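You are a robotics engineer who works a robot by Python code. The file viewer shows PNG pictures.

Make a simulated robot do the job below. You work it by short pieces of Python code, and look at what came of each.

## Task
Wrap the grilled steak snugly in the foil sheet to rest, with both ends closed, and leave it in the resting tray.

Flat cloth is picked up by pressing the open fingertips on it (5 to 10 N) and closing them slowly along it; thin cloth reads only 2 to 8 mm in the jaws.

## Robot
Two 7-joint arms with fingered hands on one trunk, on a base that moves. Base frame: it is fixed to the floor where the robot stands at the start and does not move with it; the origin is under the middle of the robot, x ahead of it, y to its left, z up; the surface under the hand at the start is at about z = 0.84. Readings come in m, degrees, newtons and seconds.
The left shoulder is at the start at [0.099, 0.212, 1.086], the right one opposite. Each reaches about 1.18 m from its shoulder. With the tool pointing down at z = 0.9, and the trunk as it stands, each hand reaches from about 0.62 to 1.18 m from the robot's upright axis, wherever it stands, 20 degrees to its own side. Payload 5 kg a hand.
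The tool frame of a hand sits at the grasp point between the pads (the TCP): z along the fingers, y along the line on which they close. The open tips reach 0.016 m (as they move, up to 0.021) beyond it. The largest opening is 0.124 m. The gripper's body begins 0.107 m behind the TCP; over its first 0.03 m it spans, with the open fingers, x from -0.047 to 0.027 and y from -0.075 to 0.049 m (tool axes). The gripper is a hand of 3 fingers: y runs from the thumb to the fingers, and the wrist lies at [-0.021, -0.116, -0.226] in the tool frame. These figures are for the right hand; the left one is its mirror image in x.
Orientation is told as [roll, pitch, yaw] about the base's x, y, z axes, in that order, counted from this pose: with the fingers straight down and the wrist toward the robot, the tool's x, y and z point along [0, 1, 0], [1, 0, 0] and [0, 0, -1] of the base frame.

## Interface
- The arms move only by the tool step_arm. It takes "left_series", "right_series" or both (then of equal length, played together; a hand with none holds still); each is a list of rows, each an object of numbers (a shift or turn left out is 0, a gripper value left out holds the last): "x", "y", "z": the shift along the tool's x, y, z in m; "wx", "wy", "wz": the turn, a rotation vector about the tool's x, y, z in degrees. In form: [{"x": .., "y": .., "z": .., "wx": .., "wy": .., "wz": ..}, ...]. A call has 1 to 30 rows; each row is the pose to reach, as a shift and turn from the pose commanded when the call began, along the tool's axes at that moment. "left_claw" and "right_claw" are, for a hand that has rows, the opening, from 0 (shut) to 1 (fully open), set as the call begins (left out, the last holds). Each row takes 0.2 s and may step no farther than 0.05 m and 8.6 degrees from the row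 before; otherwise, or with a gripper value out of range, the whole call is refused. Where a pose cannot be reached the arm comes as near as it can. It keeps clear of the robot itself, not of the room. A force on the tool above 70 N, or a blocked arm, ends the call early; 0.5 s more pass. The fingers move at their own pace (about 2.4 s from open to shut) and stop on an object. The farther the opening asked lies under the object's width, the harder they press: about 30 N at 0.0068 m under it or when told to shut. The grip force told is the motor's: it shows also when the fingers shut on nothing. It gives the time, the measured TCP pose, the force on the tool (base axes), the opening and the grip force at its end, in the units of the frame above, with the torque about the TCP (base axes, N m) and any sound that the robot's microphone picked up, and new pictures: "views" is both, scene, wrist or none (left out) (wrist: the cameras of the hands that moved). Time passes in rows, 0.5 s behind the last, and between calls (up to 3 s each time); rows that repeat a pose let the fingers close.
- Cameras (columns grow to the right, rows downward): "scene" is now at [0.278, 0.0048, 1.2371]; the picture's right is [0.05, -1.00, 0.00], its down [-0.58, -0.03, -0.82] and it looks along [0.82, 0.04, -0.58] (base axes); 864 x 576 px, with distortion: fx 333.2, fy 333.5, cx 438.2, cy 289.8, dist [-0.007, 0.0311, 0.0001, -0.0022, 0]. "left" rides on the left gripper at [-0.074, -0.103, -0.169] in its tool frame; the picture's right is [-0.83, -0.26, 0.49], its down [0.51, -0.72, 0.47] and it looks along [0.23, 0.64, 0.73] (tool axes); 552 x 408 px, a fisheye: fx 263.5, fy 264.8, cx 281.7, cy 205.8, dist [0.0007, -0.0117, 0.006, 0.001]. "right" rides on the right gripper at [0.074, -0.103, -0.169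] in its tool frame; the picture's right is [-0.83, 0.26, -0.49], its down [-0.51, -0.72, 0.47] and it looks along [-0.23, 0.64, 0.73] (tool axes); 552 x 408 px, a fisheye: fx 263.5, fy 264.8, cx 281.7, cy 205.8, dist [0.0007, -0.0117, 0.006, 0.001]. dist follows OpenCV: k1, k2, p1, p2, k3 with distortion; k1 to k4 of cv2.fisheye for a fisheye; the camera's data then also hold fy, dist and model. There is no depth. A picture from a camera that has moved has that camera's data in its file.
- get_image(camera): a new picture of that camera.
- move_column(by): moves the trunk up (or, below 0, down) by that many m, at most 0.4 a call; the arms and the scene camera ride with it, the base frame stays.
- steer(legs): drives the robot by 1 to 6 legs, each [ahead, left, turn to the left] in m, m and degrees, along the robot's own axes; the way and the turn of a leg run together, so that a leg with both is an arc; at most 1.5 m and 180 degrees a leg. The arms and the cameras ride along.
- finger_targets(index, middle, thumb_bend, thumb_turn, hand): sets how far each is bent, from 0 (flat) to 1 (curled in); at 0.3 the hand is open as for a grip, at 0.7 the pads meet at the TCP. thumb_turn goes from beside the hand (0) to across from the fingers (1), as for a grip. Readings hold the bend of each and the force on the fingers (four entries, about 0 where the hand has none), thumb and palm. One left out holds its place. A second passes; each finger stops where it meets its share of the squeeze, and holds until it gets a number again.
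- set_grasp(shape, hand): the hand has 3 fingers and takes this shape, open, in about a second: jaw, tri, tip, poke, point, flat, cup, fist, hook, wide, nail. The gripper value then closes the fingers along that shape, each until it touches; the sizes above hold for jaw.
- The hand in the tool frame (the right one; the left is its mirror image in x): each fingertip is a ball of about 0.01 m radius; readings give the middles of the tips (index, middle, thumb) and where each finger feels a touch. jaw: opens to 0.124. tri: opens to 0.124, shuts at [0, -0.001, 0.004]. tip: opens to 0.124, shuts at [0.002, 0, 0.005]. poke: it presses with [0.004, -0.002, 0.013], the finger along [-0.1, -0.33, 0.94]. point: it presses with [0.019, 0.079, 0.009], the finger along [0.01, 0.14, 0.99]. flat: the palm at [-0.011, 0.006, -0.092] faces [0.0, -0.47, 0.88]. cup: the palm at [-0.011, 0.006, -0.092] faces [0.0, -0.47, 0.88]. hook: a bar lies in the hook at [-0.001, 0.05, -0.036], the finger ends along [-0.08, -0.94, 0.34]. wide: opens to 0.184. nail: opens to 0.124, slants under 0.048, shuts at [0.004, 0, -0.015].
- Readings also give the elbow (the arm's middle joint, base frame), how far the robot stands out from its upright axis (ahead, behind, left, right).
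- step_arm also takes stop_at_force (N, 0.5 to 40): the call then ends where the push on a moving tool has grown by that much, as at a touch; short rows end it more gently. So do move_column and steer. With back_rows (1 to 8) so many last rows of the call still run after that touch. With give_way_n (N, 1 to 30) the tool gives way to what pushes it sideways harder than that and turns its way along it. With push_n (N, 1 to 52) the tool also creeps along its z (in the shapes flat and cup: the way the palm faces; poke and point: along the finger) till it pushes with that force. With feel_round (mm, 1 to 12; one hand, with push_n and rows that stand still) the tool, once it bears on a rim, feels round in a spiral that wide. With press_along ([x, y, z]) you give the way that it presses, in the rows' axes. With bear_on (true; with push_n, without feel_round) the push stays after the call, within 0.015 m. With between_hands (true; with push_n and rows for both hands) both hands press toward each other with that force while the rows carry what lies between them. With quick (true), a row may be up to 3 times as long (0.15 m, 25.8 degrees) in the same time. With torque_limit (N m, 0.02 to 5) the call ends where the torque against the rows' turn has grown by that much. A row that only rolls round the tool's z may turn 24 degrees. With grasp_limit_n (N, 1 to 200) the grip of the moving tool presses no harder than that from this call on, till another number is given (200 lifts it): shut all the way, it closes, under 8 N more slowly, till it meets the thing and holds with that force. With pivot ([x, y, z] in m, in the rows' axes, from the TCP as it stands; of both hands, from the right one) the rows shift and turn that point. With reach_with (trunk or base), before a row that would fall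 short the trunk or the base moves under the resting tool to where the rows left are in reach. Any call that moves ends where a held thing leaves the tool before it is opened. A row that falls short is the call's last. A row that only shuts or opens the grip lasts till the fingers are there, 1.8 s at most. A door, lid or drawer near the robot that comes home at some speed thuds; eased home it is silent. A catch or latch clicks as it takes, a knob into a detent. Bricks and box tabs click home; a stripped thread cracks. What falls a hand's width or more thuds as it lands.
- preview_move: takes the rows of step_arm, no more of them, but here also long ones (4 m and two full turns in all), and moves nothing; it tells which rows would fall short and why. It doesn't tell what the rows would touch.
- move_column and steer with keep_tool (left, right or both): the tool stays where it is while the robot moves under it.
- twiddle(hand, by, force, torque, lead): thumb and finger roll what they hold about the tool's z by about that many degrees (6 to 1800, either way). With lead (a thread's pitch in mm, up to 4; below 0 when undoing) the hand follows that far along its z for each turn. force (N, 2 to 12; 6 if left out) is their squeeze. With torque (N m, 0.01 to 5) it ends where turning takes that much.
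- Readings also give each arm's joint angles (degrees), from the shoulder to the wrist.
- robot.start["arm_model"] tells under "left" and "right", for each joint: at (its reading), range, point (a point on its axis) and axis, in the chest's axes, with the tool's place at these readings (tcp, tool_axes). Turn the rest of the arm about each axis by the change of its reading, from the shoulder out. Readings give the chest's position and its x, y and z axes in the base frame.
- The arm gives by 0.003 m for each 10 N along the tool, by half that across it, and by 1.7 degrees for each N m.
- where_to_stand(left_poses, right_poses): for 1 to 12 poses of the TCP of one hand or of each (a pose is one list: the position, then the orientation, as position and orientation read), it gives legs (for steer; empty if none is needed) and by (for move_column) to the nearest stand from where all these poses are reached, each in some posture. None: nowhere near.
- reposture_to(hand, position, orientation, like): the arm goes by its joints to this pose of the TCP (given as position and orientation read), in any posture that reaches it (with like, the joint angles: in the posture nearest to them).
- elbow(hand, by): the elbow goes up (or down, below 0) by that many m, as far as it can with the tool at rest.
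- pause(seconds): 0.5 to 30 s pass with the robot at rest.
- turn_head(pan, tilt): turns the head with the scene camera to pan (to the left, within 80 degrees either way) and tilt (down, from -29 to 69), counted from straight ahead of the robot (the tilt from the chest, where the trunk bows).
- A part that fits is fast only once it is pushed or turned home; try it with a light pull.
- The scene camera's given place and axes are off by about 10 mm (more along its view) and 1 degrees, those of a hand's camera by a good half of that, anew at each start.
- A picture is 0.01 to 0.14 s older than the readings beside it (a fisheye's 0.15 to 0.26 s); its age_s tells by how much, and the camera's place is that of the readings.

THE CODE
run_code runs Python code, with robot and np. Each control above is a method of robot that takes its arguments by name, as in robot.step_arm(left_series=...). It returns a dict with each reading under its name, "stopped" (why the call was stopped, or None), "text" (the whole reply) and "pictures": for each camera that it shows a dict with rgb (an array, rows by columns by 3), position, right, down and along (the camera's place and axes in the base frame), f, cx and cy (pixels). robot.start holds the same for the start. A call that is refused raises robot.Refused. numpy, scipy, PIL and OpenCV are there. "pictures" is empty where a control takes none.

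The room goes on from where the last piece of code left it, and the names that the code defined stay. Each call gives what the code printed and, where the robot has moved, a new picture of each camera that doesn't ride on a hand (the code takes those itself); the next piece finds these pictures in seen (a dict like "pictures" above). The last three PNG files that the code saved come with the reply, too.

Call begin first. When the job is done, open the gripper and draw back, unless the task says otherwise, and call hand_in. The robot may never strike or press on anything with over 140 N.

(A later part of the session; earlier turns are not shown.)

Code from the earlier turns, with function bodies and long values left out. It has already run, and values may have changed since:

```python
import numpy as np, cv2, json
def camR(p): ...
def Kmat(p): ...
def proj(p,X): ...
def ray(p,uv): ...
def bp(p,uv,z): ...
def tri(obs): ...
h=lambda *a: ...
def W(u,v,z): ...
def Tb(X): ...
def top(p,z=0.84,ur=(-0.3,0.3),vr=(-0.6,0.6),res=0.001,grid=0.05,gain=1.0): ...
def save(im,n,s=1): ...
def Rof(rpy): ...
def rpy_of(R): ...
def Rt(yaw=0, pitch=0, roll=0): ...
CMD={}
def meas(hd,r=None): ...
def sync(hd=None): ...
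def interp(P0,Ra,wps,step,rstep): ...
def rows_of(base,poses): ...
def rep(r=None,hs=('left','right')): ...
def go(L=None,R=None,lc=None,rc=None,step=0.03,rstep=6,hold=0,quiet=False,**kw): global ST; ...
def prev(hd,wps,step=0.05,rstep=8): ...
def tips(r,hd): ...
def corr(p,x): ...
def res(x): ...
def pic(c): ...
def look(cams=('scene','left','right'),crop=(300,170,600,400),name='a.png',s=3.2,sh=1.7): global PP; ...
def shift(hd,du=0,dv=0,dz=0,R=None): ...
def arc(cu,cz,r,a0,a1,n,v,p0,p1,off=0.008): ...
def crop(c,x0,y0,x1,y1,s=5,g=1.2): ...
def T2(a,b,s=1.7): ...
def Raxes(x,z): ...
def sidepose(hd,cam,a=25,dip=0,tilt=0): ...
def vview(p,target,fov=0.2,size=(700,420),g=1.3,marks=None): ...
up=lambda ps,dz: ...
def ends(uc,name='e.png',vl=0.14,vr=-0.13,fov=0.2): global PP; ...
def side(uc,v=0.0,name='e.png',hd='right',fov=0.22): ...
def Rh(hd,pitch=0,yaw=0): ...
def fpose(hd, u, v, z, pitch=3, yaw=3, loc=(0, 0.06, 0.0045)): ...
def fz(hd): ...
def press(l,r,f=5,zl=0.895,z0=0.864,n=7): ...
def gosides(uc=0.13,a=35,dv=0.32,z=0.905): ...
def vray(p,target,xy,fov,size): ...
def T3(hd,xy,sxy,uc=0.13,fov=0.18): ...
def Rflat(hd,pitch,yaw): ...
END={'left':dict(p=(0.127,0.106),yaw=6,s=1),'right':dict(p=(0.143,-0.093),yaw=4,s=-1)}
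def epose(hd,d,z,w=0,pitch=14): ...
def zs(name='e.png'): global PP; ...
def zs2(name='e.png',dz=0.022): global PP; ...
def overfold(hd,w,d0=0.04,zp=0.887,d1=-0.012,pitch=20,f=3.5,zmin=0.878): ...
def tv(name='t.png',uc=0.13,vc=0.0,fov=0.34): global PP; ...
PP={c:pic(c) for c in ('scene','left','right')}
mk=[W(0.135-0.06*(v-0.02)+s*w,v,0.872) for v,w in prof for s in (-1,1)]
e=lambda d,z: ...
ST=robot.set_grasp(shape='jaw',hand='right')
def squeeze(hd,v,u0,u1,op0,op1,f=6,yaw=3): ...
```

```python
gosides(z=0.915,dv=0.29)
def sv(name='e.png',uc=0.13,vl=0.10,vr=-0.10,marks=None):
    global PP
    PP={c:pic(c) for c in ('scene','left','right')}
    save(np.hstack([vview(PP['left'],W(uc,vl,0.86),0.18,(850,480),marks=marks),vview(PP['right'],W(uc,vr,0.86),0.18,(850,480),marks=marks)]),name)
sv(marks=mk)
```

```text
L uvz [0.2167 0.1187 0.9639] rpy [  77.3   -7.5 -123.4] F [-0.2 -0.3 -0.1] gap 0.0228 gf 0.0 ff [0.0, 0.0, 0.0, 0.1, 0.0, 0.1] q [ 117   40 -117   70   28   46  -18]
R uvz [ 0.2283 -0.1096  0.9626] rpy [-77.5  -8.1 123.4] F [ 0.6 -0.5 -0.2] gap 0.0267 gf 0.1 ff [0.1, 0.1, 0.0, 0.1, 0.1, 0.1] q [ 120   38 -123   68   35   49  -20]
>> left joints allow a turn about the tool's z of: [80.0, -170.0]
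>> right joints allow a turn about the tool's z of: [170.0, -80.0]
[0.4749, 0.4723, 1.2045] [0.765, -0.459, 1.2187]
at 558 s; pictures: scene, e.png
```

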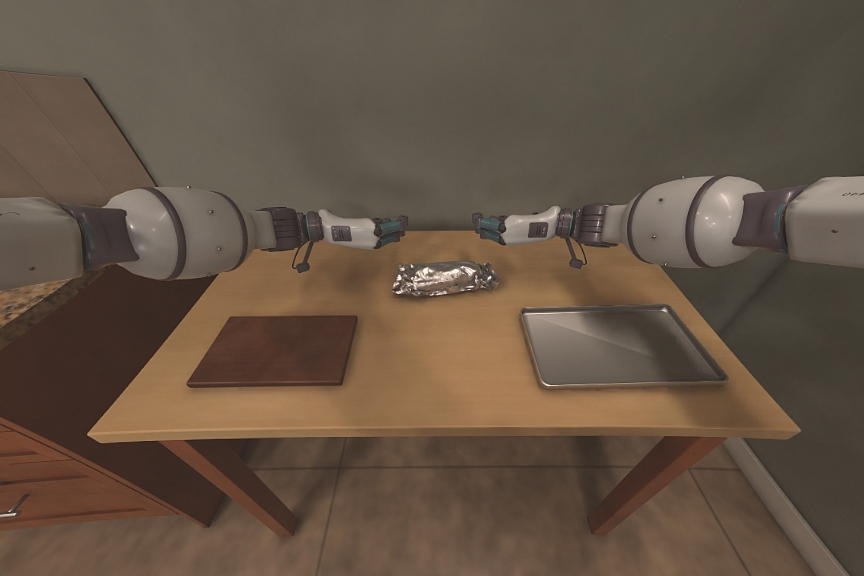

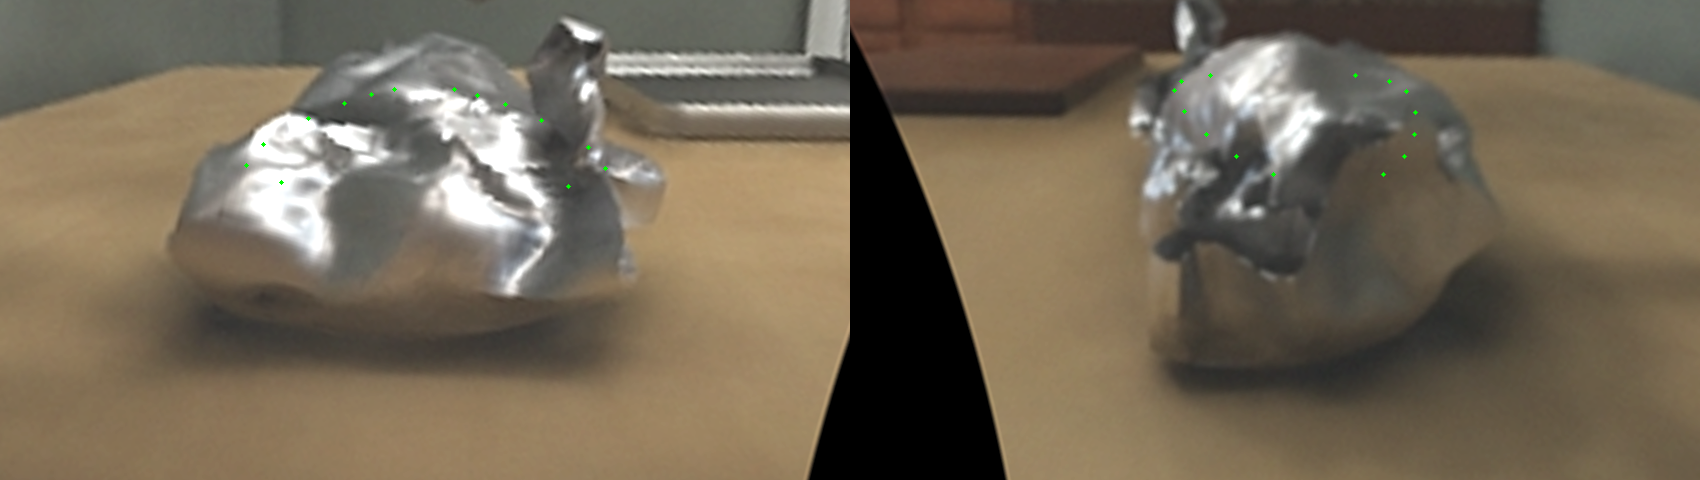

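```python
go(L=up(CMD['left'],0.1),R=up(CMD['right'],0.1),quiet=True)
END['left']=dict(p=(0.122,0.106),yaw=3,s=1)
END['right']=dict(p=(0.142,-0.093),yaw=3,s=-1)
tl=(W(0.09,0.32,1.03),Rflat('left',18,3));tr=(W(0.11,-0.32,1.03),Rflat('right',18,3))
prev('left',tl);prev('right',tr)
```

```text
every row is in reach
left fingertips at the last pose, as now bent (base frame): [[0.872, 0.382, 1.017], [0.891, 0.395, 1.024], [0.849, 0.42, 1.033]]
every row is in reach
right fingertips at the last pose, as now bent (base frame): [[1.061, -0.187, 1.016], [1.084, -0.183, 1.022], [1.072, -0.228, 1.032]]
at 559 s; pictures: scene
```

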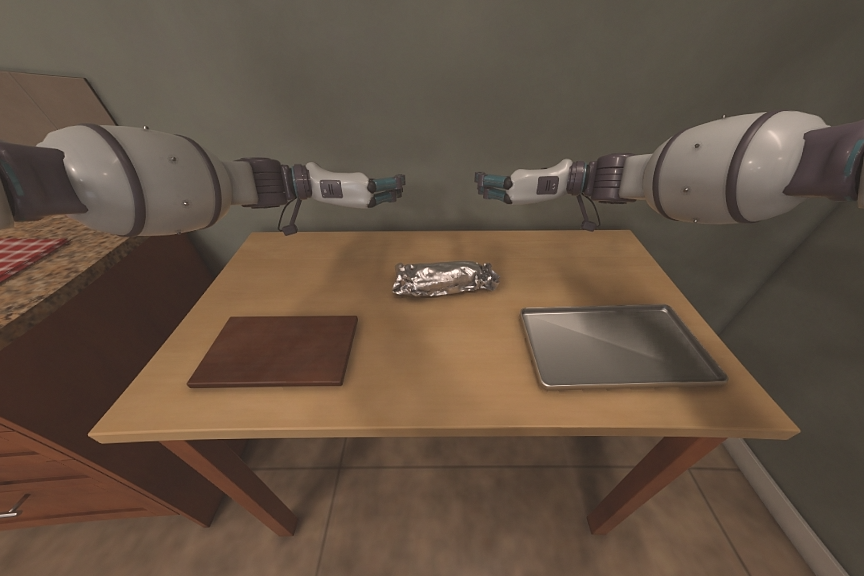

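```python
go(L=tl,R=tr,rstep=5,hold=1)
print(ST['left_elbow'],ST['right_elbow'])
ST=robot.set_grasp(shape='flat',hand='left');ST=robot.set_grasp(shape='flat',hand='right');ST=robot.pause(seconds=1)
FT={hd:np.array(ST[hd+'_fingertips']) for hd in ('left','right')}
def pat(hd,d,w,z=0.8835,f=2.5,pitch=20,zl=0.912):
    H=hd[0].upper()
    go(**{H:epose(hd,d,zl,w,pitch)},step=0.015,quiet=True)
    go(**{H:epose(hd,d,z,w,pitch)},step=0.003,stop_at_force=f,hold=1,quiet=True)
    print(fz(hd),bool(ST['stopped']))
    go(**{H:epose(hd,d,zl,w,pitch)},step=0.012,quiet=True)
go(R=epose('right',-0.02,0.96,0,20),quiet=True)
for d,w in ((-0.135,0.0),(-0.10,0.0),(-0.07,0),(-0.045,0),(-0.02,0)):
    pat('right',d,w)
go(R=epose('right',0.08,0.93,0,16),quiet=True)
zs()
```

```text
L uvz [0.0897 0.3196 1.0313] rpy [ 16.9  15.3 -66.4] F [ 0.3 -0.5 -0.3] gap 0.0228 gf 0.0 ff [0.1, 0.0, 0.0, 0.0, 0.1, 0.1] q [ 157   42 -145   92  -57   40  133]
R uvz [ 0.1117 -0.3207  1.029 ] rpy [-12.   16.4  77.9] F [0.6 0.1 0.1] gap 0.0267 gf 0.1 ff [0.0, 0.0, 0.1, 0.1, 0.1, 0.1] q [ 154   39 -146   82  -40   48  110]
>> left joints allow a turn about the tool's z of: [330.0, -20.0]
>> right joints allow a turn about the tool's z of: [30.0, -310.0]
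[0.3933, 0.4702, 1.4357] [0.7075, -0.4932, 1.4339]
[0.1362 0.0409 0.8852] True
[0.137  0.0081 0.8839] False
[ 0.1386 -0.0224  0.8844] True
[ 0.1385 -0.0526  0.8833] False
[ 0.1384 -0.0765  0.883 ] False
at 596 s; pictures: scene, e.png
```

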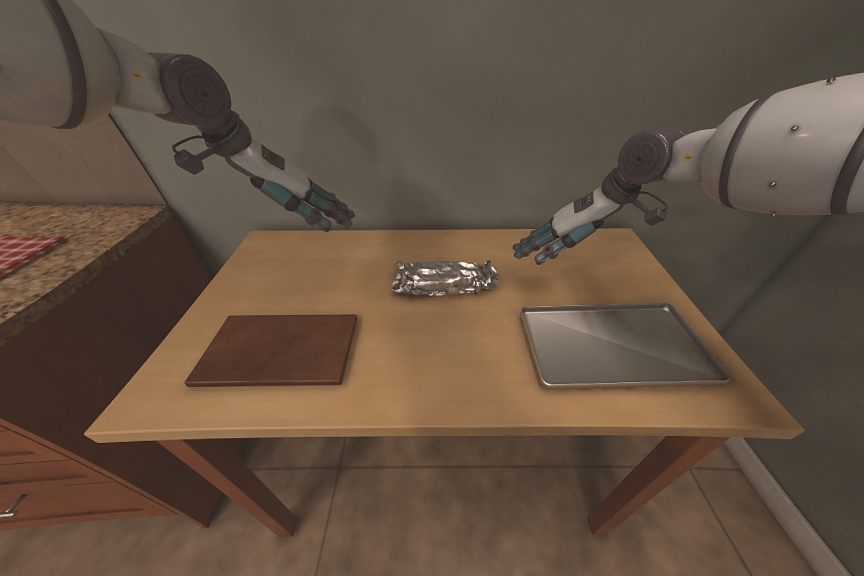

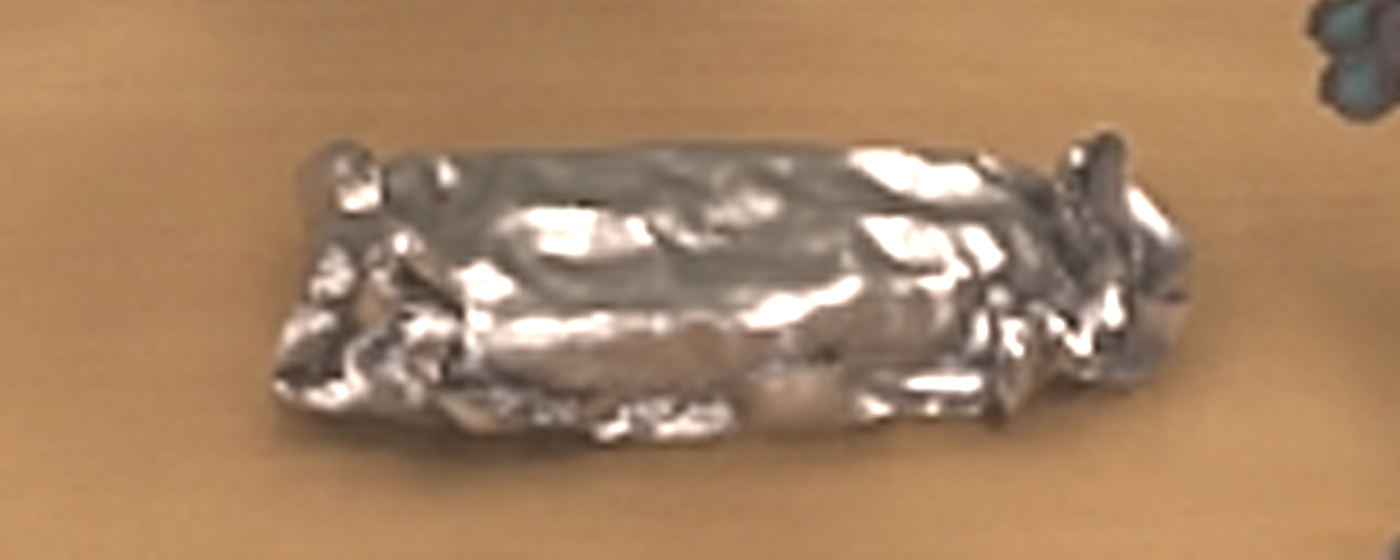

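```python
tl=(W(0.06,0.34,1.12),Rflat('left',14,3));tr=(W(0.08,-0.34,1.12),Rflat('right',14,3))
go(L=tl,R=tr,hold=1)
for hd,t in (('left',tl),('right',tr)):
    try:
        ST=robot.reposture_to(hand=hd,position=list(t[0]),orientation=list(rpy_of(t[1])),like=[98,50,-56,92,80,-85,-35]);sync(hd)
    except robot.Refused as e: print('refused',e)
rep();print(ST['left_elbow'],ST['right_elbow'])
```

```text
L uvz [0.0614 0.3381 1.1208] rpy [ 15.3  11.7 -66.9] F [0.2 0.3 0. ] gap 0.0 gf 0.1 ff [0.1, 0.0, 0.0, 0.0, 0.0, 0.1] q [ 149   56 -117   94  -69   60  138]
R uvz [ 0.08   -0.341   1.1199] rpy [-15.3  11.   72.7] F [-0.1 -1.  -0.3] gap 0.0 gf 0.0 ff [0.1, 0.1, 0.1, 0.1, 0.1, 0.0] q [ 147   56 -116   89  -64   62  128]
>> left joints allow a turn about the tool's z of: [320.0, -20.0]
>> right joints allow a turn about the tool's z of: [30.0, -320.0]
L uvz [0.0603 0.34   1.1207] rpy [ 15.4  11.  -66.6] F [ 0.2 -0.4  0.1] gap 0.0 gf 0.0 ff [0.0, 0.0, 0.1, 0.1, 0.1, 0.1] q [102  53 -49  94  84 -89 -38]
R uvz [ 0.0799 -0.3414  1.1198] rpy [-15.3  11.3  72.7] F [-0.9  0.5  0. ] gap 0.0 gf 0.0 ff [0.0, 0.0, 0.0, 0.0, 0.1, 0.1] q [103  52 -49  89  86 -90 -46]
[0.3715, 0.5288, 1.1588] [0.7114, -0.5708, 1.1624]
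at 609 s; pictures: scene
```

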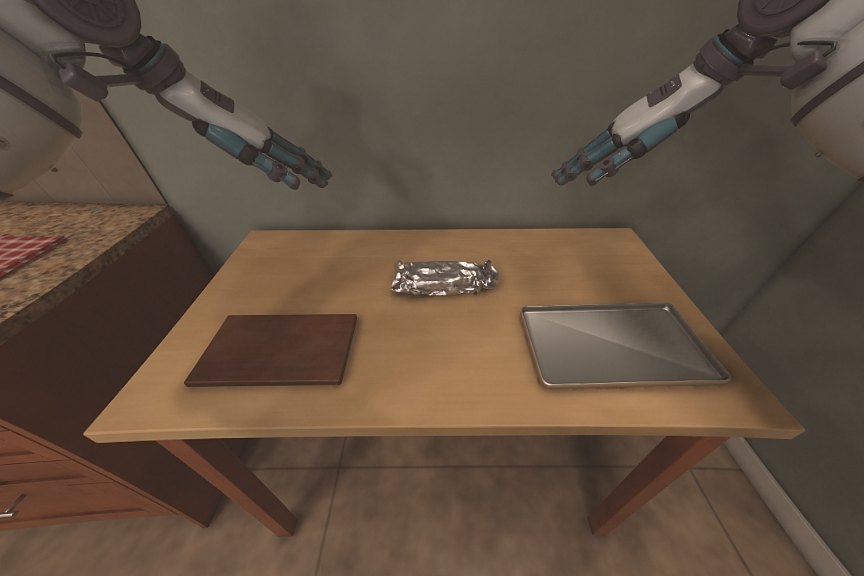

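```python
go(L=epose('left',0.05,0.93,-0.003),R=epose('right',0.065,0.93,-0.002),quiet=True)
go(L=epose('left',0.05,0.864,-0.003),R=epose('right',0.065,0.866,-0.002),step=0.008,hold=1,quiet=True)
go(L=epose('left',0.020,0.864,-0.003),R=epose('right',0.04,0.868,-0.002),step=0.002,stop_at_force=2.5,quiet=True);print(fz('left'),fz('right'),ST['stopped'])
go(R=[epose('right',0.028,0.872,-0.002),epose('right',0.016,0.872,-0.002)],step=0.002,stop_at_force=2.5,hold=1,quiet=True);print(fz('right'),ST['stopped'])
zs('e0.png')
e=lambda d,z:epose('right',d,z,-0.002,14)
go(R=[e(0.012,0.880),e(0.002,0.886),e(-0.010,0.887)],step=0.002,stop_at_force=3,hold=1,quiet=True);print(fz('right'),ST['stopped'])
go(R=shift('right',dz=-0.007),step=0.0015,stop_at_force=2.5,quiet=True);print(fz('right'),ST['stopped'])
go(R=[shift('right',dz=0.03),e(0.06,0.93)],L=[epose('left',0.05,0.87,-0.003),epose('left',0.06,0.93,-0.003)],step=0.012,quiet=True)
zs('e1.png')
```

```text
[0.1177 0.1286 0.8615] [ 0.1436 -0.1335  0.8656] None
[ 0.1411 -0.1088  0.8701] None
[ 0.1404 -0.0778  0.8897] None
[ 0.1393 -0.0816  0.8815] None
at 629 s; pictures: scene, e0.png, e1.png
```

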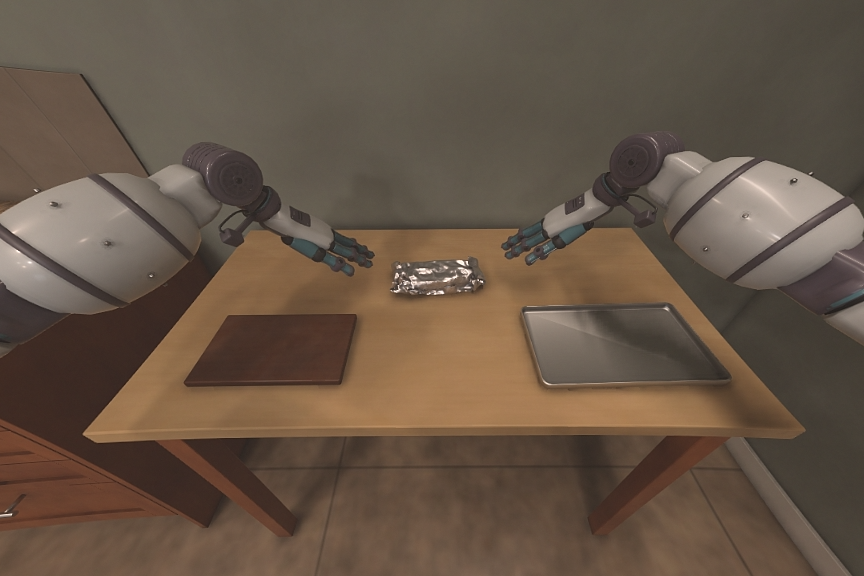

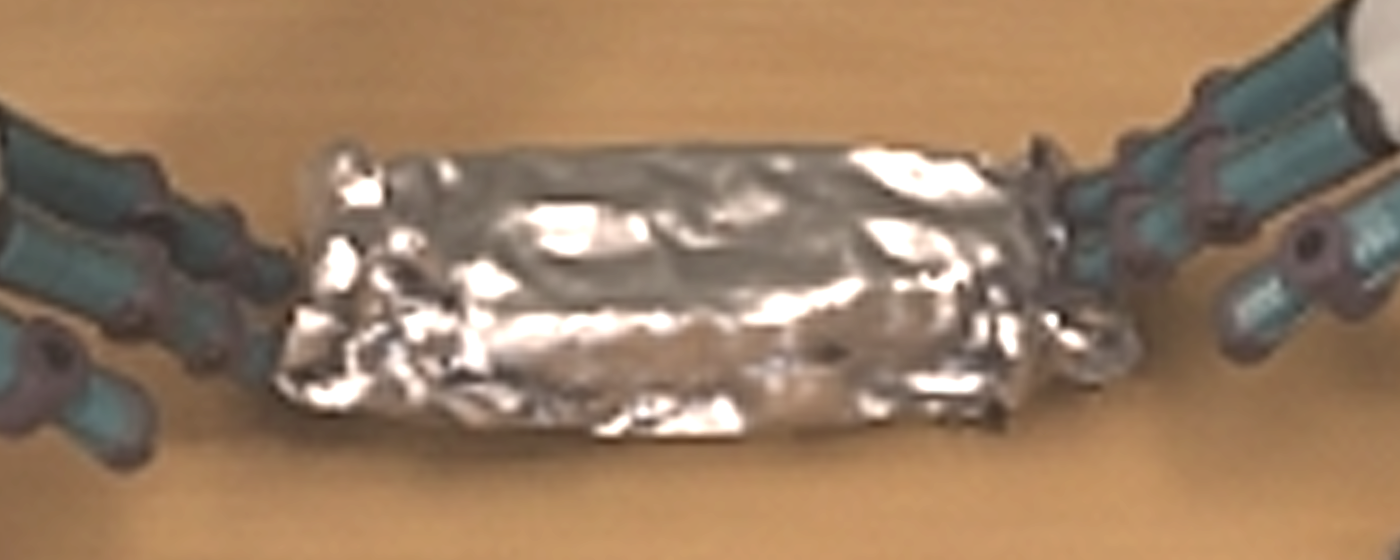

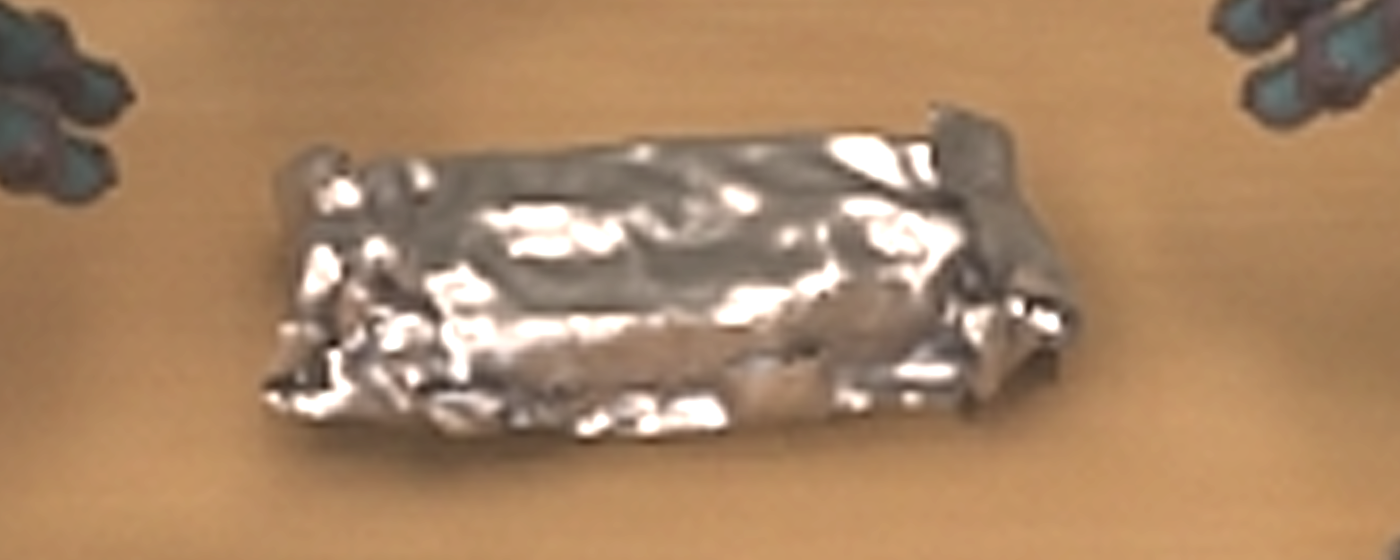

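```python
go(L=shift('left',0,0.04,0.08),R=shift('right',0,-0.04,0.08),quiet=True)
ST=robot.set_grasp(shape='jaw',hand='left');ST=robot.set_grasp(shape='jaw',hand='right')
go(L=(W(0.10,0.19,1.0),Rt(0,15)),R=(W(0.10,-0.17,1.0),Rt(0,15)),lc=0.2,rc=0.2,quiet=True)
go(L=(W(0.115,0.14,0.955),Rt(0,15)),R=(W(0.115,-0.12,0.955),Rt(0,15)),hold=2)
PP={c:pic(c) for c in ('scene','left','right')}
k=dict(ur=(0.05,0.21),vr=(-0.14,0.16),res=0.0003,grid=0.02,gain=1.15)
save(np.vstack([top(PP[c],z=0.868,**k) for c in ('left','right')]),'t.png')
```

```text
L uvz [0.1135 0.1411 0.9544] rpy [ 0.2 15.3  0.3] F [ 0.9 -0.2 -0.1] gap 0.0233 gf 0.1 ff [0.0, 0.0, 0.0, 0.0, 0.0, 0.0] q [ 95  32 -57  88  53 -93  44]
R uvz [ 0.1136 -0.1189  0.9562] rpy [ 0.2 15.1  0.3] F [-0.3 -0.   0.3] gap 0.0258 gf 0.0 ff [0.0, 0.0, 0.0, 0.0, 0.0, 0.0] q [ 95  31 -57  88  53 -93  44]
>> left joints allow a turn about the tool's z of: [120.0, -120.0]
>> right joints allow a turn about the tool's z of: [120.0, -120.0]
at 638 s; pictures: scene, t.png
```

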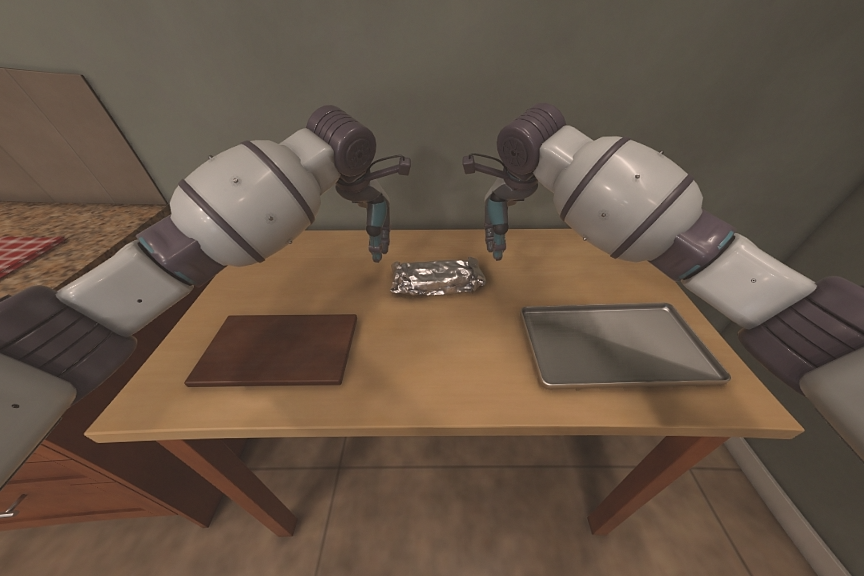

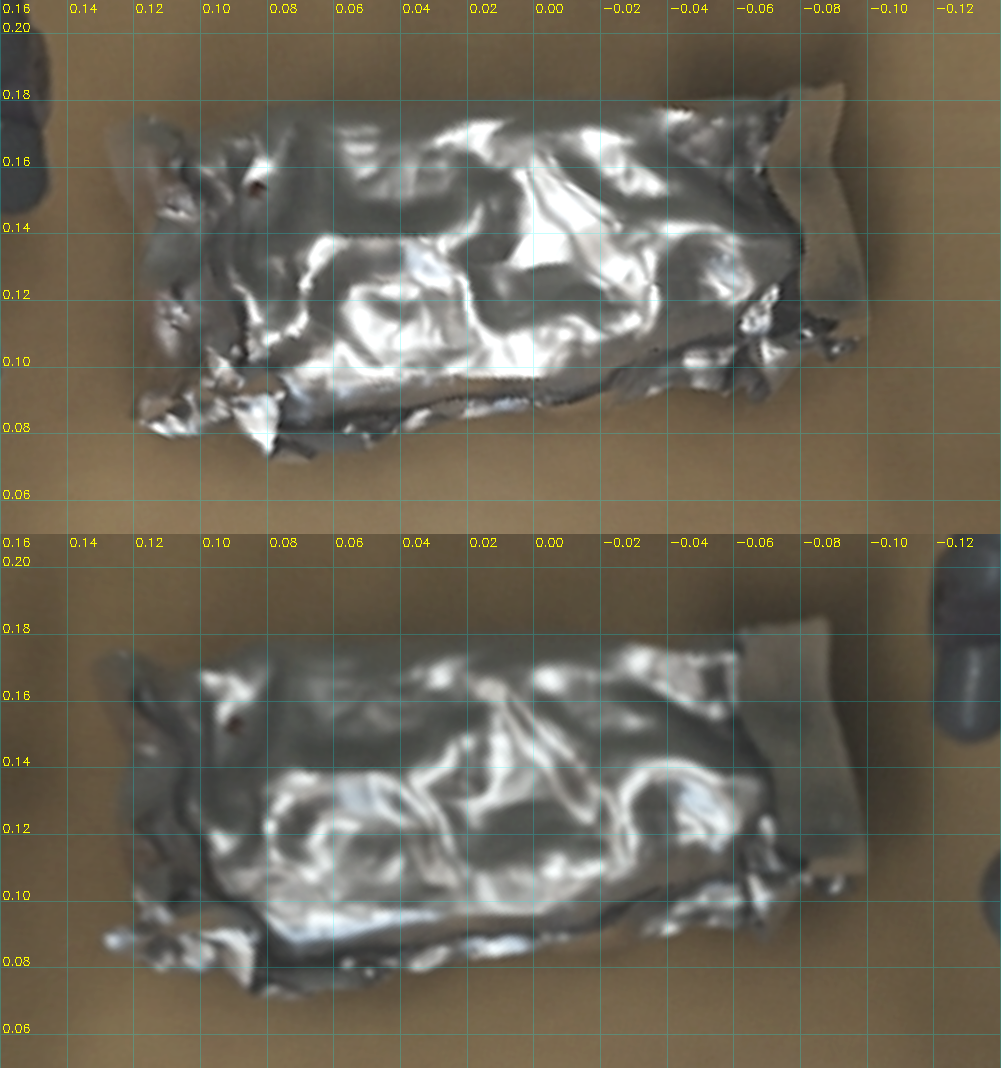

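```python
go(R=(W(0.115,-0.16,0.97),Rt(0,15)),quiet=True)
squeeze('left',0.072,0.136,0.130,0.82,0.55)
go(L=(W(0.115,0.14,0.955),Rt(0,15)),R=(W(0.115,-0.12,0.955),Rt(0,15)),lc=0.2,hold=3,quiet=True)
PP={c:pic(c) for c in ('scene','left','right')}
k['grid']=0
save(np.vstack([top(PP[c],z=0.868,**k) for c in ('left','right')]),'t.png')
```

```text
0.072 z 0.8605 gap 0.0825 gf 6.1 [0.178 0.178 0.074]
at 654 s; pictures: scene, t.png
```

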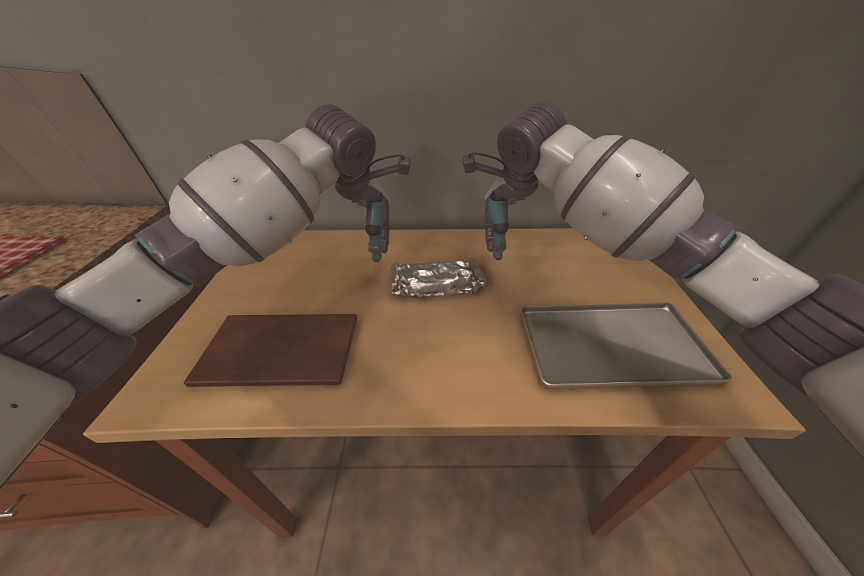

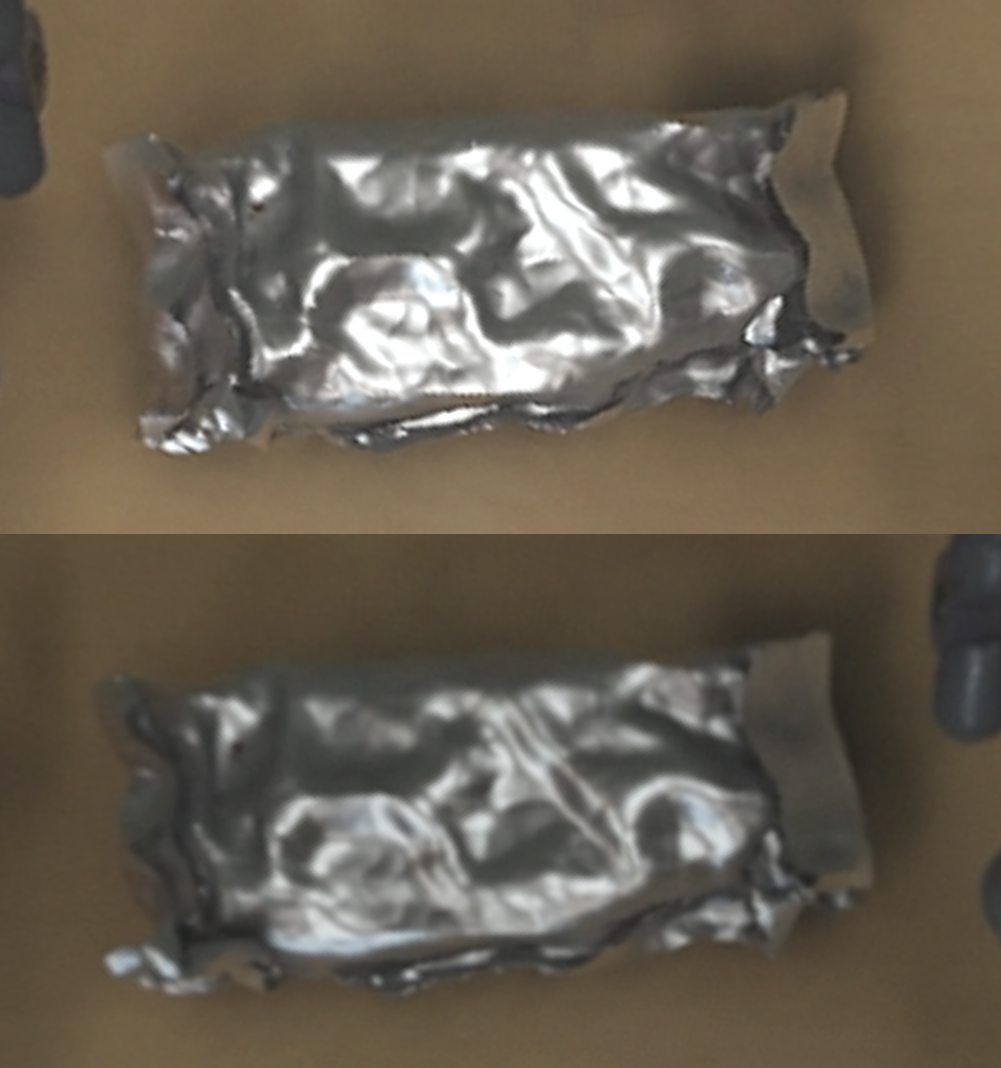

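```python
go(R=(W(0.115,-0.16,0.97),Rt(0,15)),quiet=True)
squeeze('left',0.094,0.128,0.127,0.92,0.62)
go(L=(W(0.115,0.14,0.955),Rt(0,15)),R=(W(0.115,-0.12,0.955),Rt(0,15)),lc=0.2,hold=3,quiet=True)
PP={c:pic(c) for c in ('scene','left','right')}
save(np.vstack([top(PP[c],z=0.868,**k) for c in ('left','right')]),'t.png')
gosides(z=0.915,dv=0.29)
sv(marks=None)
```

```text
0.094 z 0.8605 gap 0.0763 gf 0.6 [0.175 0.168 0.075]
L uvz [0.2179 0.1198 0.9628] rpy [  77.8   -8.  -123.3] F [-0.5 -0.5 -0.3] gap 0.0227 gf 0.0 ff [0.1, 0.1, 0.0, 0.1, 0.0, 0.0] q [  78   34  -41   71  129  -54 -153]
R uvz [ 0.2289 -0.108   0.9655] rpy [-78.   -7.9 123.4] F [-0.7  0.   0.5] gap 0.0258 gf 0.2 ff [0.0, 0.0, 0.0, 0.0, 0.1, 0.1] q [  78   32  -40   69  128  -55 -153]
>> left joints allow a turn about the tool's z of: [250.0, -170.0]
>> right joints allow a turn about the tool's z of: [170.0, -260.0]
[0.4311, 0.4199, 0.976] [0.7012, -0.4452, 0.9746]
at 678 s; pictures: scene, t.png, e.png
```

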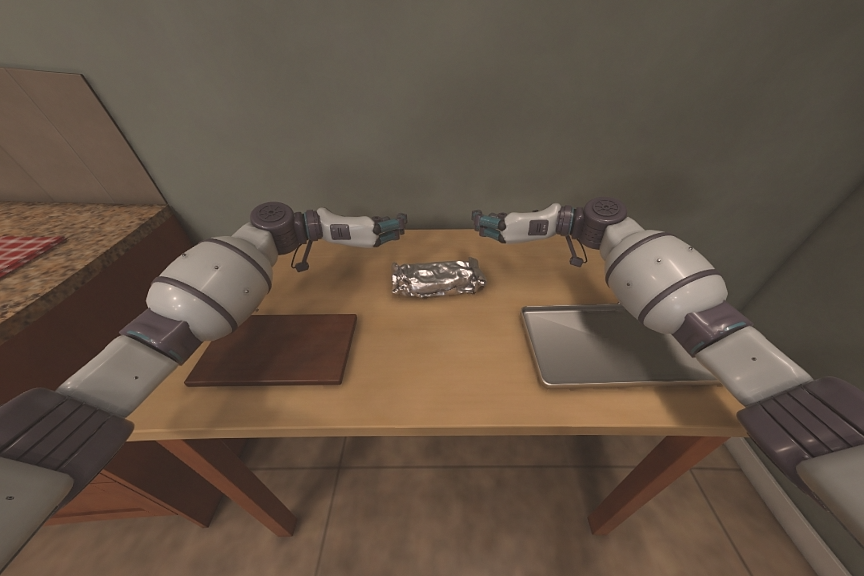

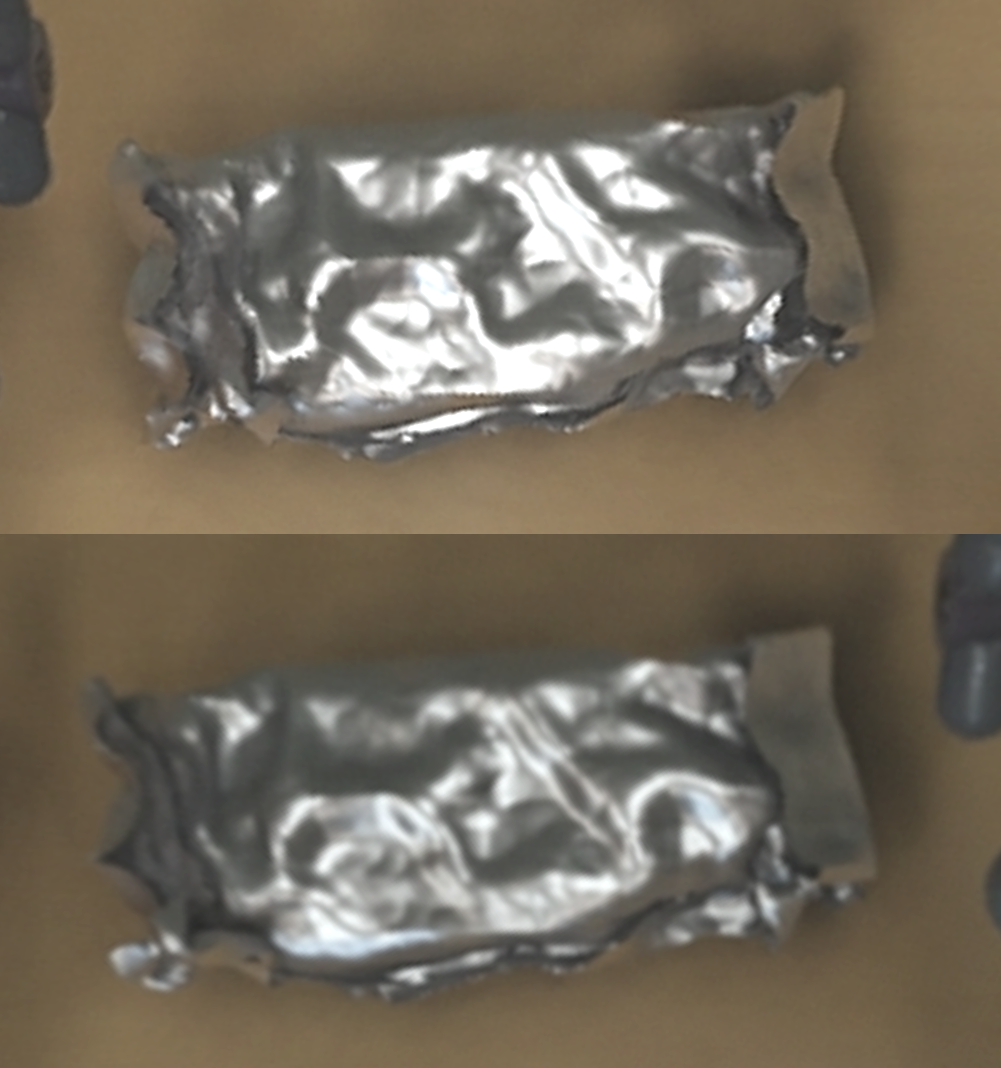

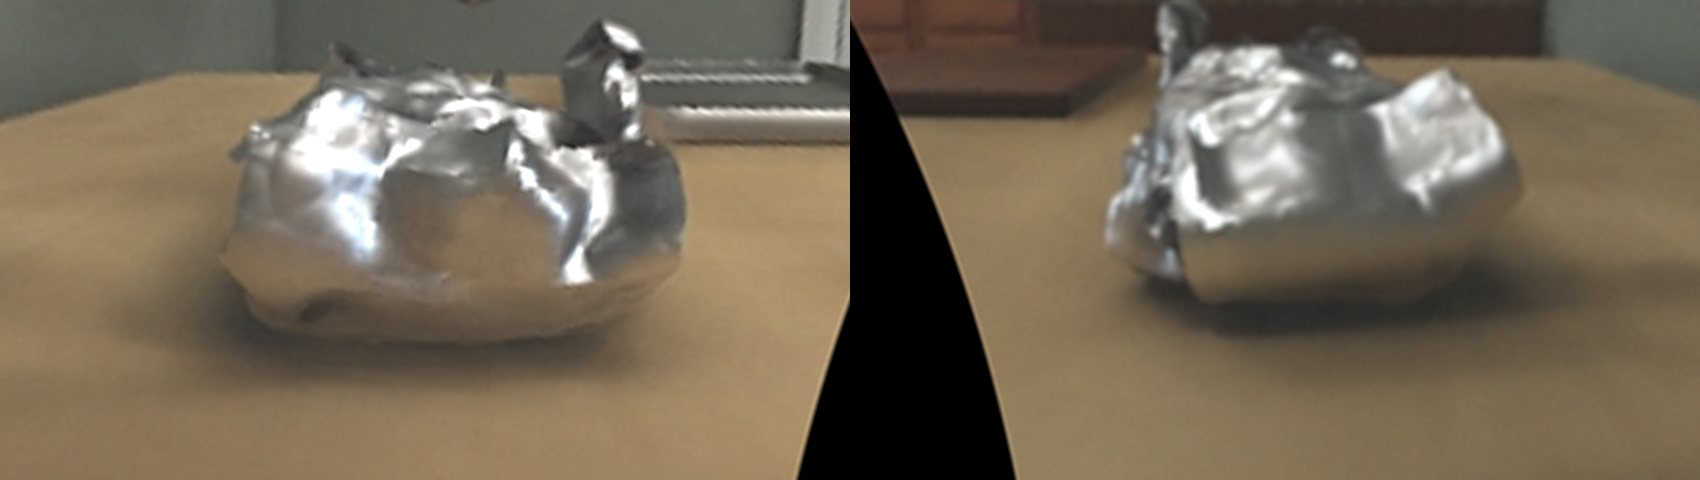

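```python
go(L=up(CMD['left'],0.1),R=up(CMD['right'],0.1),quiet=True)
go(L=(W(0.09,0.32,1.03),Rflat('left',18,3)),R=(W(0.13,-0.08,1.02),Rt(4)),rc=0.85,hold=1,grasp_limit_n=14)
ST=robot.set_grasp(shape='flat',hand='left');ST=robot.pause(seconds=1);FT['left']=np.array(ST['left_fingertips'])
if ST['right_elbow'][2]<1.08:
    ST=robot.elbow(hand='right',by=1.09-ST['right_elbow'][2]);sync('right')
go(R=(W(0.134,0.024,0.915),Rt(4)),step=0.015,hold=2,quiet=True);print(ST['right_elbow'])
go(R=(W(0.135,0.024,0.8605),Rt(4)),step=0.004,stop_at_force=6)
go(R=(W(0.133,0.024,0.8605),Rt(4)),rc=0.3,hold=10,grasp_limit_n=12)
print(Tb(tips(ST,'right')))
END['left']=dict(p=(0.124,0.111),yaw=4,s=1)
go(L=epose('left',0.05,0.94,0,20),quiet=True)
overfold('left',0.008,zp=0.888,d1=-0.008,f=2.5,zmin=0.888)
overfold('left',-0.022,zp=0.889,d1=-0.010,f=2.5,zmin=0.888)
go(L=epose('left',0.07,0.95,0,20),quiet=True)
zs2('e0.png',0.0)
```

```text
L uvz [0.0896 0.32   1.0293] rpy [ 16.8  15.2 -66.2] F [-0.2 -0.4 -0.5] gap 0.0227 gf 0.0 ff [0.1, 0.1, 0.0, 0.0, 0.1, 0.0] q [114  54 -77  92  87 -73 -37]
R uvz [ 0.1313 -0.0794  1.0196] rpy [0.  0.3 4.2] F [0.5 0.3 0.9] gap 0.1056 gf 0.0 ff [0.1, 0.0, 0.0, 0.1, 0.1, 0.0] q [ 93  28 -50  96  40 -92  42]
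>> left joints allow a turn about the tool's z of: [140.0, -190.0]
>> right joints allow a turn about the tool's z of: [140.0, -190.0]
[0.7517, -0.3369, 1.0353]
R uvz [0.1348 0.0246 0.8608] rpy [-0.2 -0.2  3.7] F [-0.2  0.9  0.3] gap 0.1056 gf 0.0 ff [0.0, 0.0, 0.0, 0.0, 0.1, 0.1] q [ 89  22 -64  88  32 -80  53]
>> right joints allow a turn about the tool's z of: [140.0, -140.0]
R uvz [0.1322 0.0261 0.8595] rpy [-0.2 -0.3  3.7] F [ 0.6 -0.1  0.3] gap 0.0752 gf 11.6 ff [0.6, 0.5, 0.0, 0.0, 0.7, 0.1] q [ 88  22 -63  89  31 -80  53]
>> right joints allow a turn about the tool's z of: [140.0, -140.0]
[[0.1766 0.0371 0.8551]
 [0.1741 0.0132 0.8543]
 [0.0799 0.0225 0.8545]]
0.008 [0.1319 0.1042 0.8898] False [0.1328 0.1031 0.8874] False
-0.022 [0.1022 0.0996 0.8923] False [0.1005 0.0999 0.888 ] False
at 718 s; pictures: scene, e0.png
```

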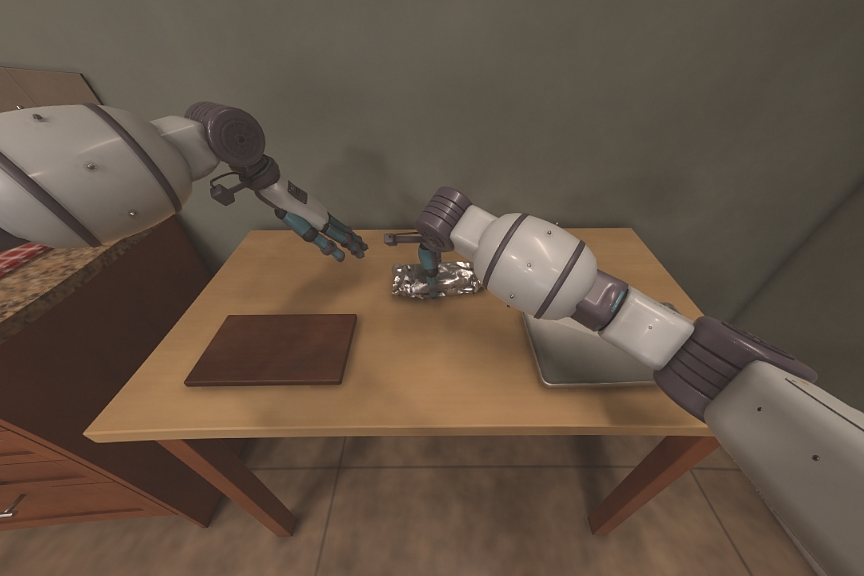

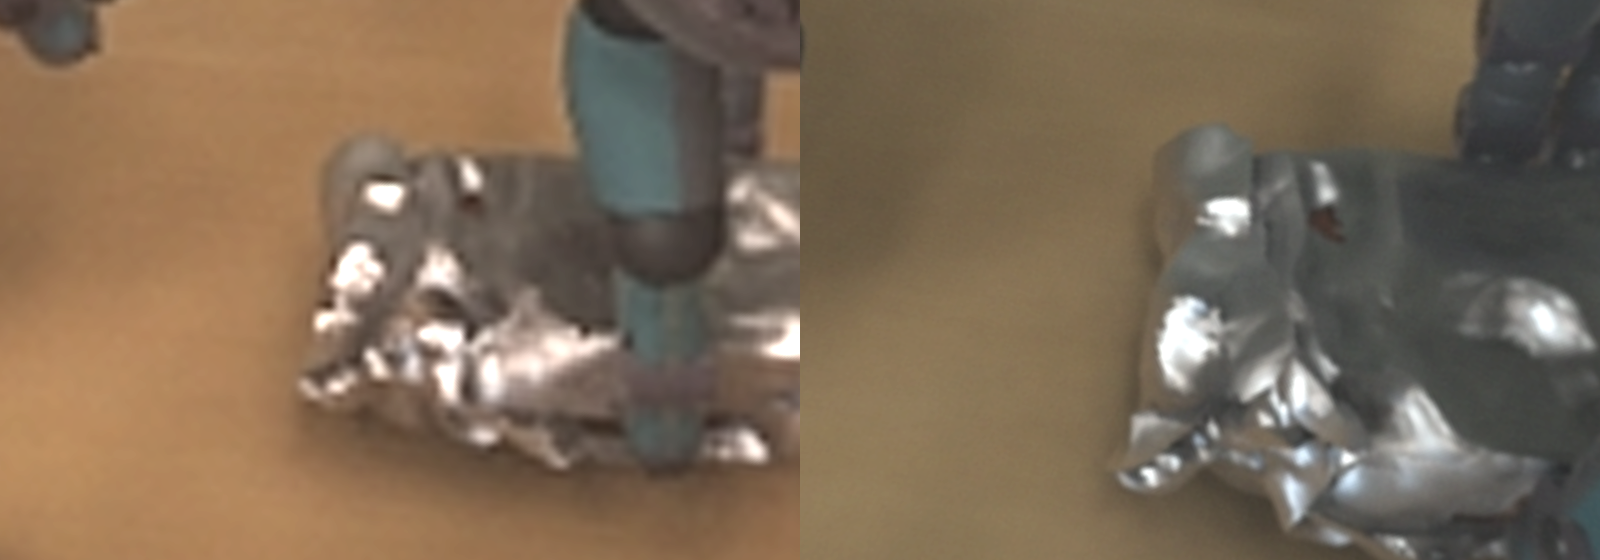

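```python
go(L=epose('left',0.12,1.03,-0.05,20),quiet=True)
ST=robot.set_grasp(shape='jaw',hand='left')
go(L=(W(0.03,0.25,1.05),Rt(0,10)),lc=0.2,quiet=True)
go(R=[],rc=0.3,hold=3,grasp_limit_n=15,quiet=True)
prev('right',(W(-0.052,-0.342,0.87),Rt(2)))
go(R=shift('right',dz=0.02),step=0.004,hold=2)
if not ST['stopped'] and ST['right_wrist_force'][2]<-1.5:
    go(R=[shift('right',dz=0.035),(W(0.05,-0.10,0.915),Rt(3)),(W(-0.052,-0.342,0.915),Rt(2))],step=0.012,hold=2)
print(ST['right_elbow'])
ST=robot.turn_head(pan=-22,tilt=48)
PP={c:pic(c) for c in ('scene','left','right')}
kk=dict(ur=(-0.2,0.1),vr=(-0.56,-0.14),res=0.0006,grid=0.05,gain=1.15)
save(np.hstack([top(PP[c],z=0.86,**kk) for c in ('scene','right')]),'t.png')
```

```text
every row is in reach
right fingertips at the last pose, as now bent (base frame): [[0.956, -0.251, 0.865], [0.96, -0.274, 0.865], [0.866, -0.289, 0.866]]
R uvz [0.1317 0.0241 0.8814] rpy [-0.2 -0.2  3.7] F [-0.3  0.1 -3. ] gap 0.0728 gf 15.3 ff [0.9, 0.8, 0.0, 0.1, 0.6, 0.0] q [ 90  22 -63  90  33 -81  53]
>> right joints allow a turn about the tool's z of: [140.0, -150.0]
R uvz [-0.0551 -0.3395  0.9152] rpy [ 0.1 -0.3  1.8] F [ 0.2 -0.9 -3.9] gap 0.0722 gf 15.2 ff [0.8, 1.5, 0.0, 0.0, 0.6, 0.0] q [ 74  72 -50 122  51 -68  48]
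>> right joints allow a turn about the tool's z of: [120.0, -210.0]
[0.5725, -0.7009, 1.1171]
at 736 s; pictures: scene, t.png
```

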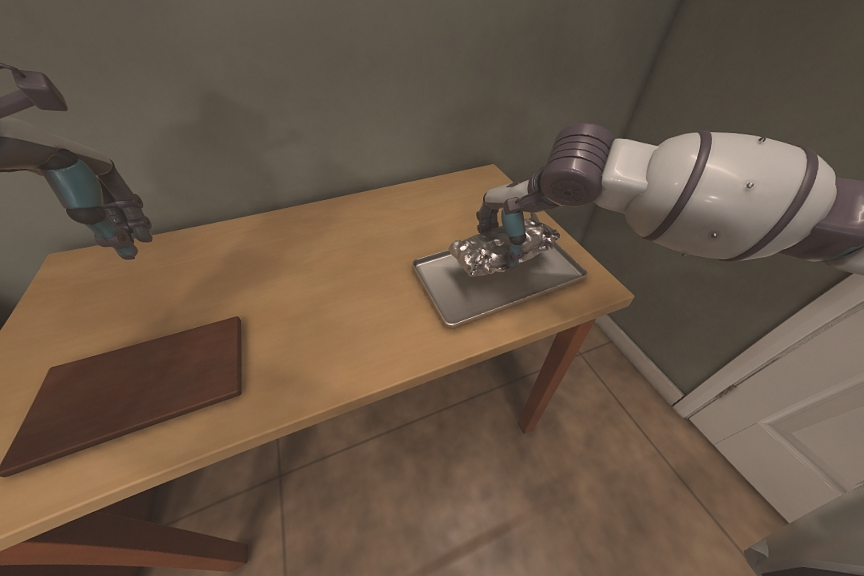

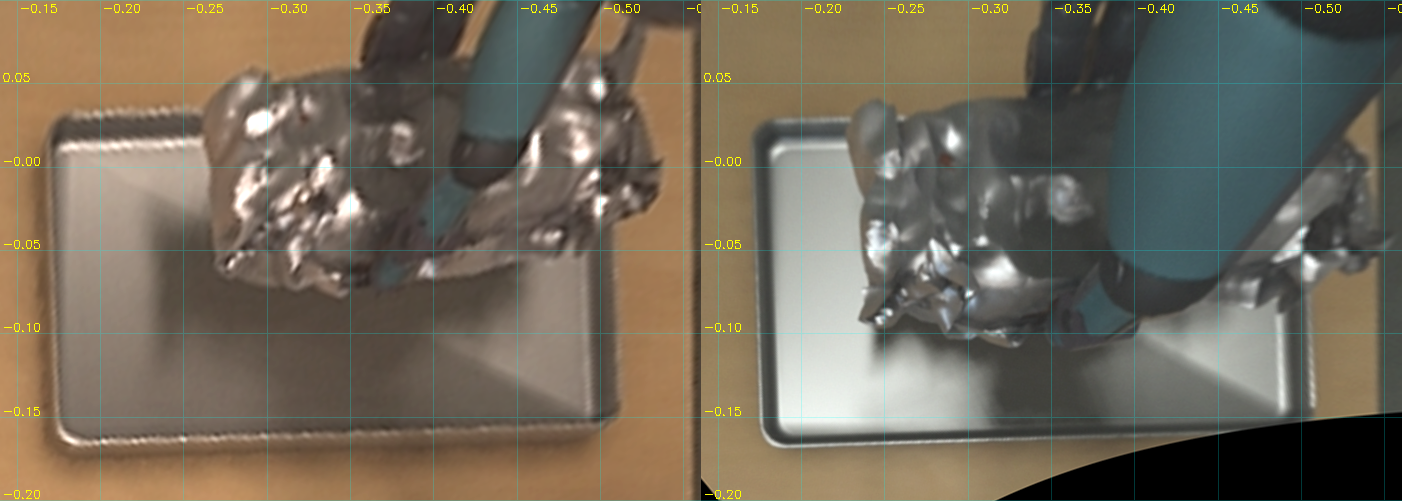

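```python
go(R=[(W(-0.062,-0.331,0.90),Rt(1)),(W(-0.062,-0.331,0.875),Rt(1))],step=0.006,hold=2)
go(R=(W(-0.062,-0.331,0.860),Rt(1)),step=0.0015,stop_at_force=4,hold=1)
ST=robot.pause(seconds=1);rep(hs=['right'])
```

```text
R uvz [-0.064  -0.3295  0.8737] rpy [0.  0.  0.8] F [-0.6  0.2 -3.4] gap 0.0721 gf 14.9 ff [0.8, 1.6, 0.0, 0.0, 0.6, 0.0] q [ 70  71 -51 123  45 -66  52]
>> right joints allow a turn about the tool's z of: [120.0, -220.0]
R uvz [-0.0638 -0.3292  0.8661] rpy [-0.  -0.3  0.8] F [-1.3  0.3 -0.3] gap 0.0721 gf 15.0 ff [1.2, 1.4, 0.0, 0.0, 0.6, 0.0] q [ 71  71 -53 123  45 -65  52]
STOPPED stopped in row 9 (right hand): the force on the tool changed by as much as was asked; the commanded pose now lies on the row's line, as far along as the tool got
>> right joints allow a turn about the tool's z of: [120.0, -220.0]
>> stopped in row 9 (right hand): the force on the tool changed by as much as was asked; the commanded pose now lies on the row's line, as far along as the tool got
R uvz [-0.0637 -0.3293  0.8661] rpy [ 0.  -0.2  0.8] F [ 0.1  0.4 -0.3] gap 0.0721 gf 15.1 ff [1.2, 1.4, 0.0, 0.0, 0.6, 0.0] q [ 71  71 -53 123  45 -65  52]
at 741 s; pictures: scene
```

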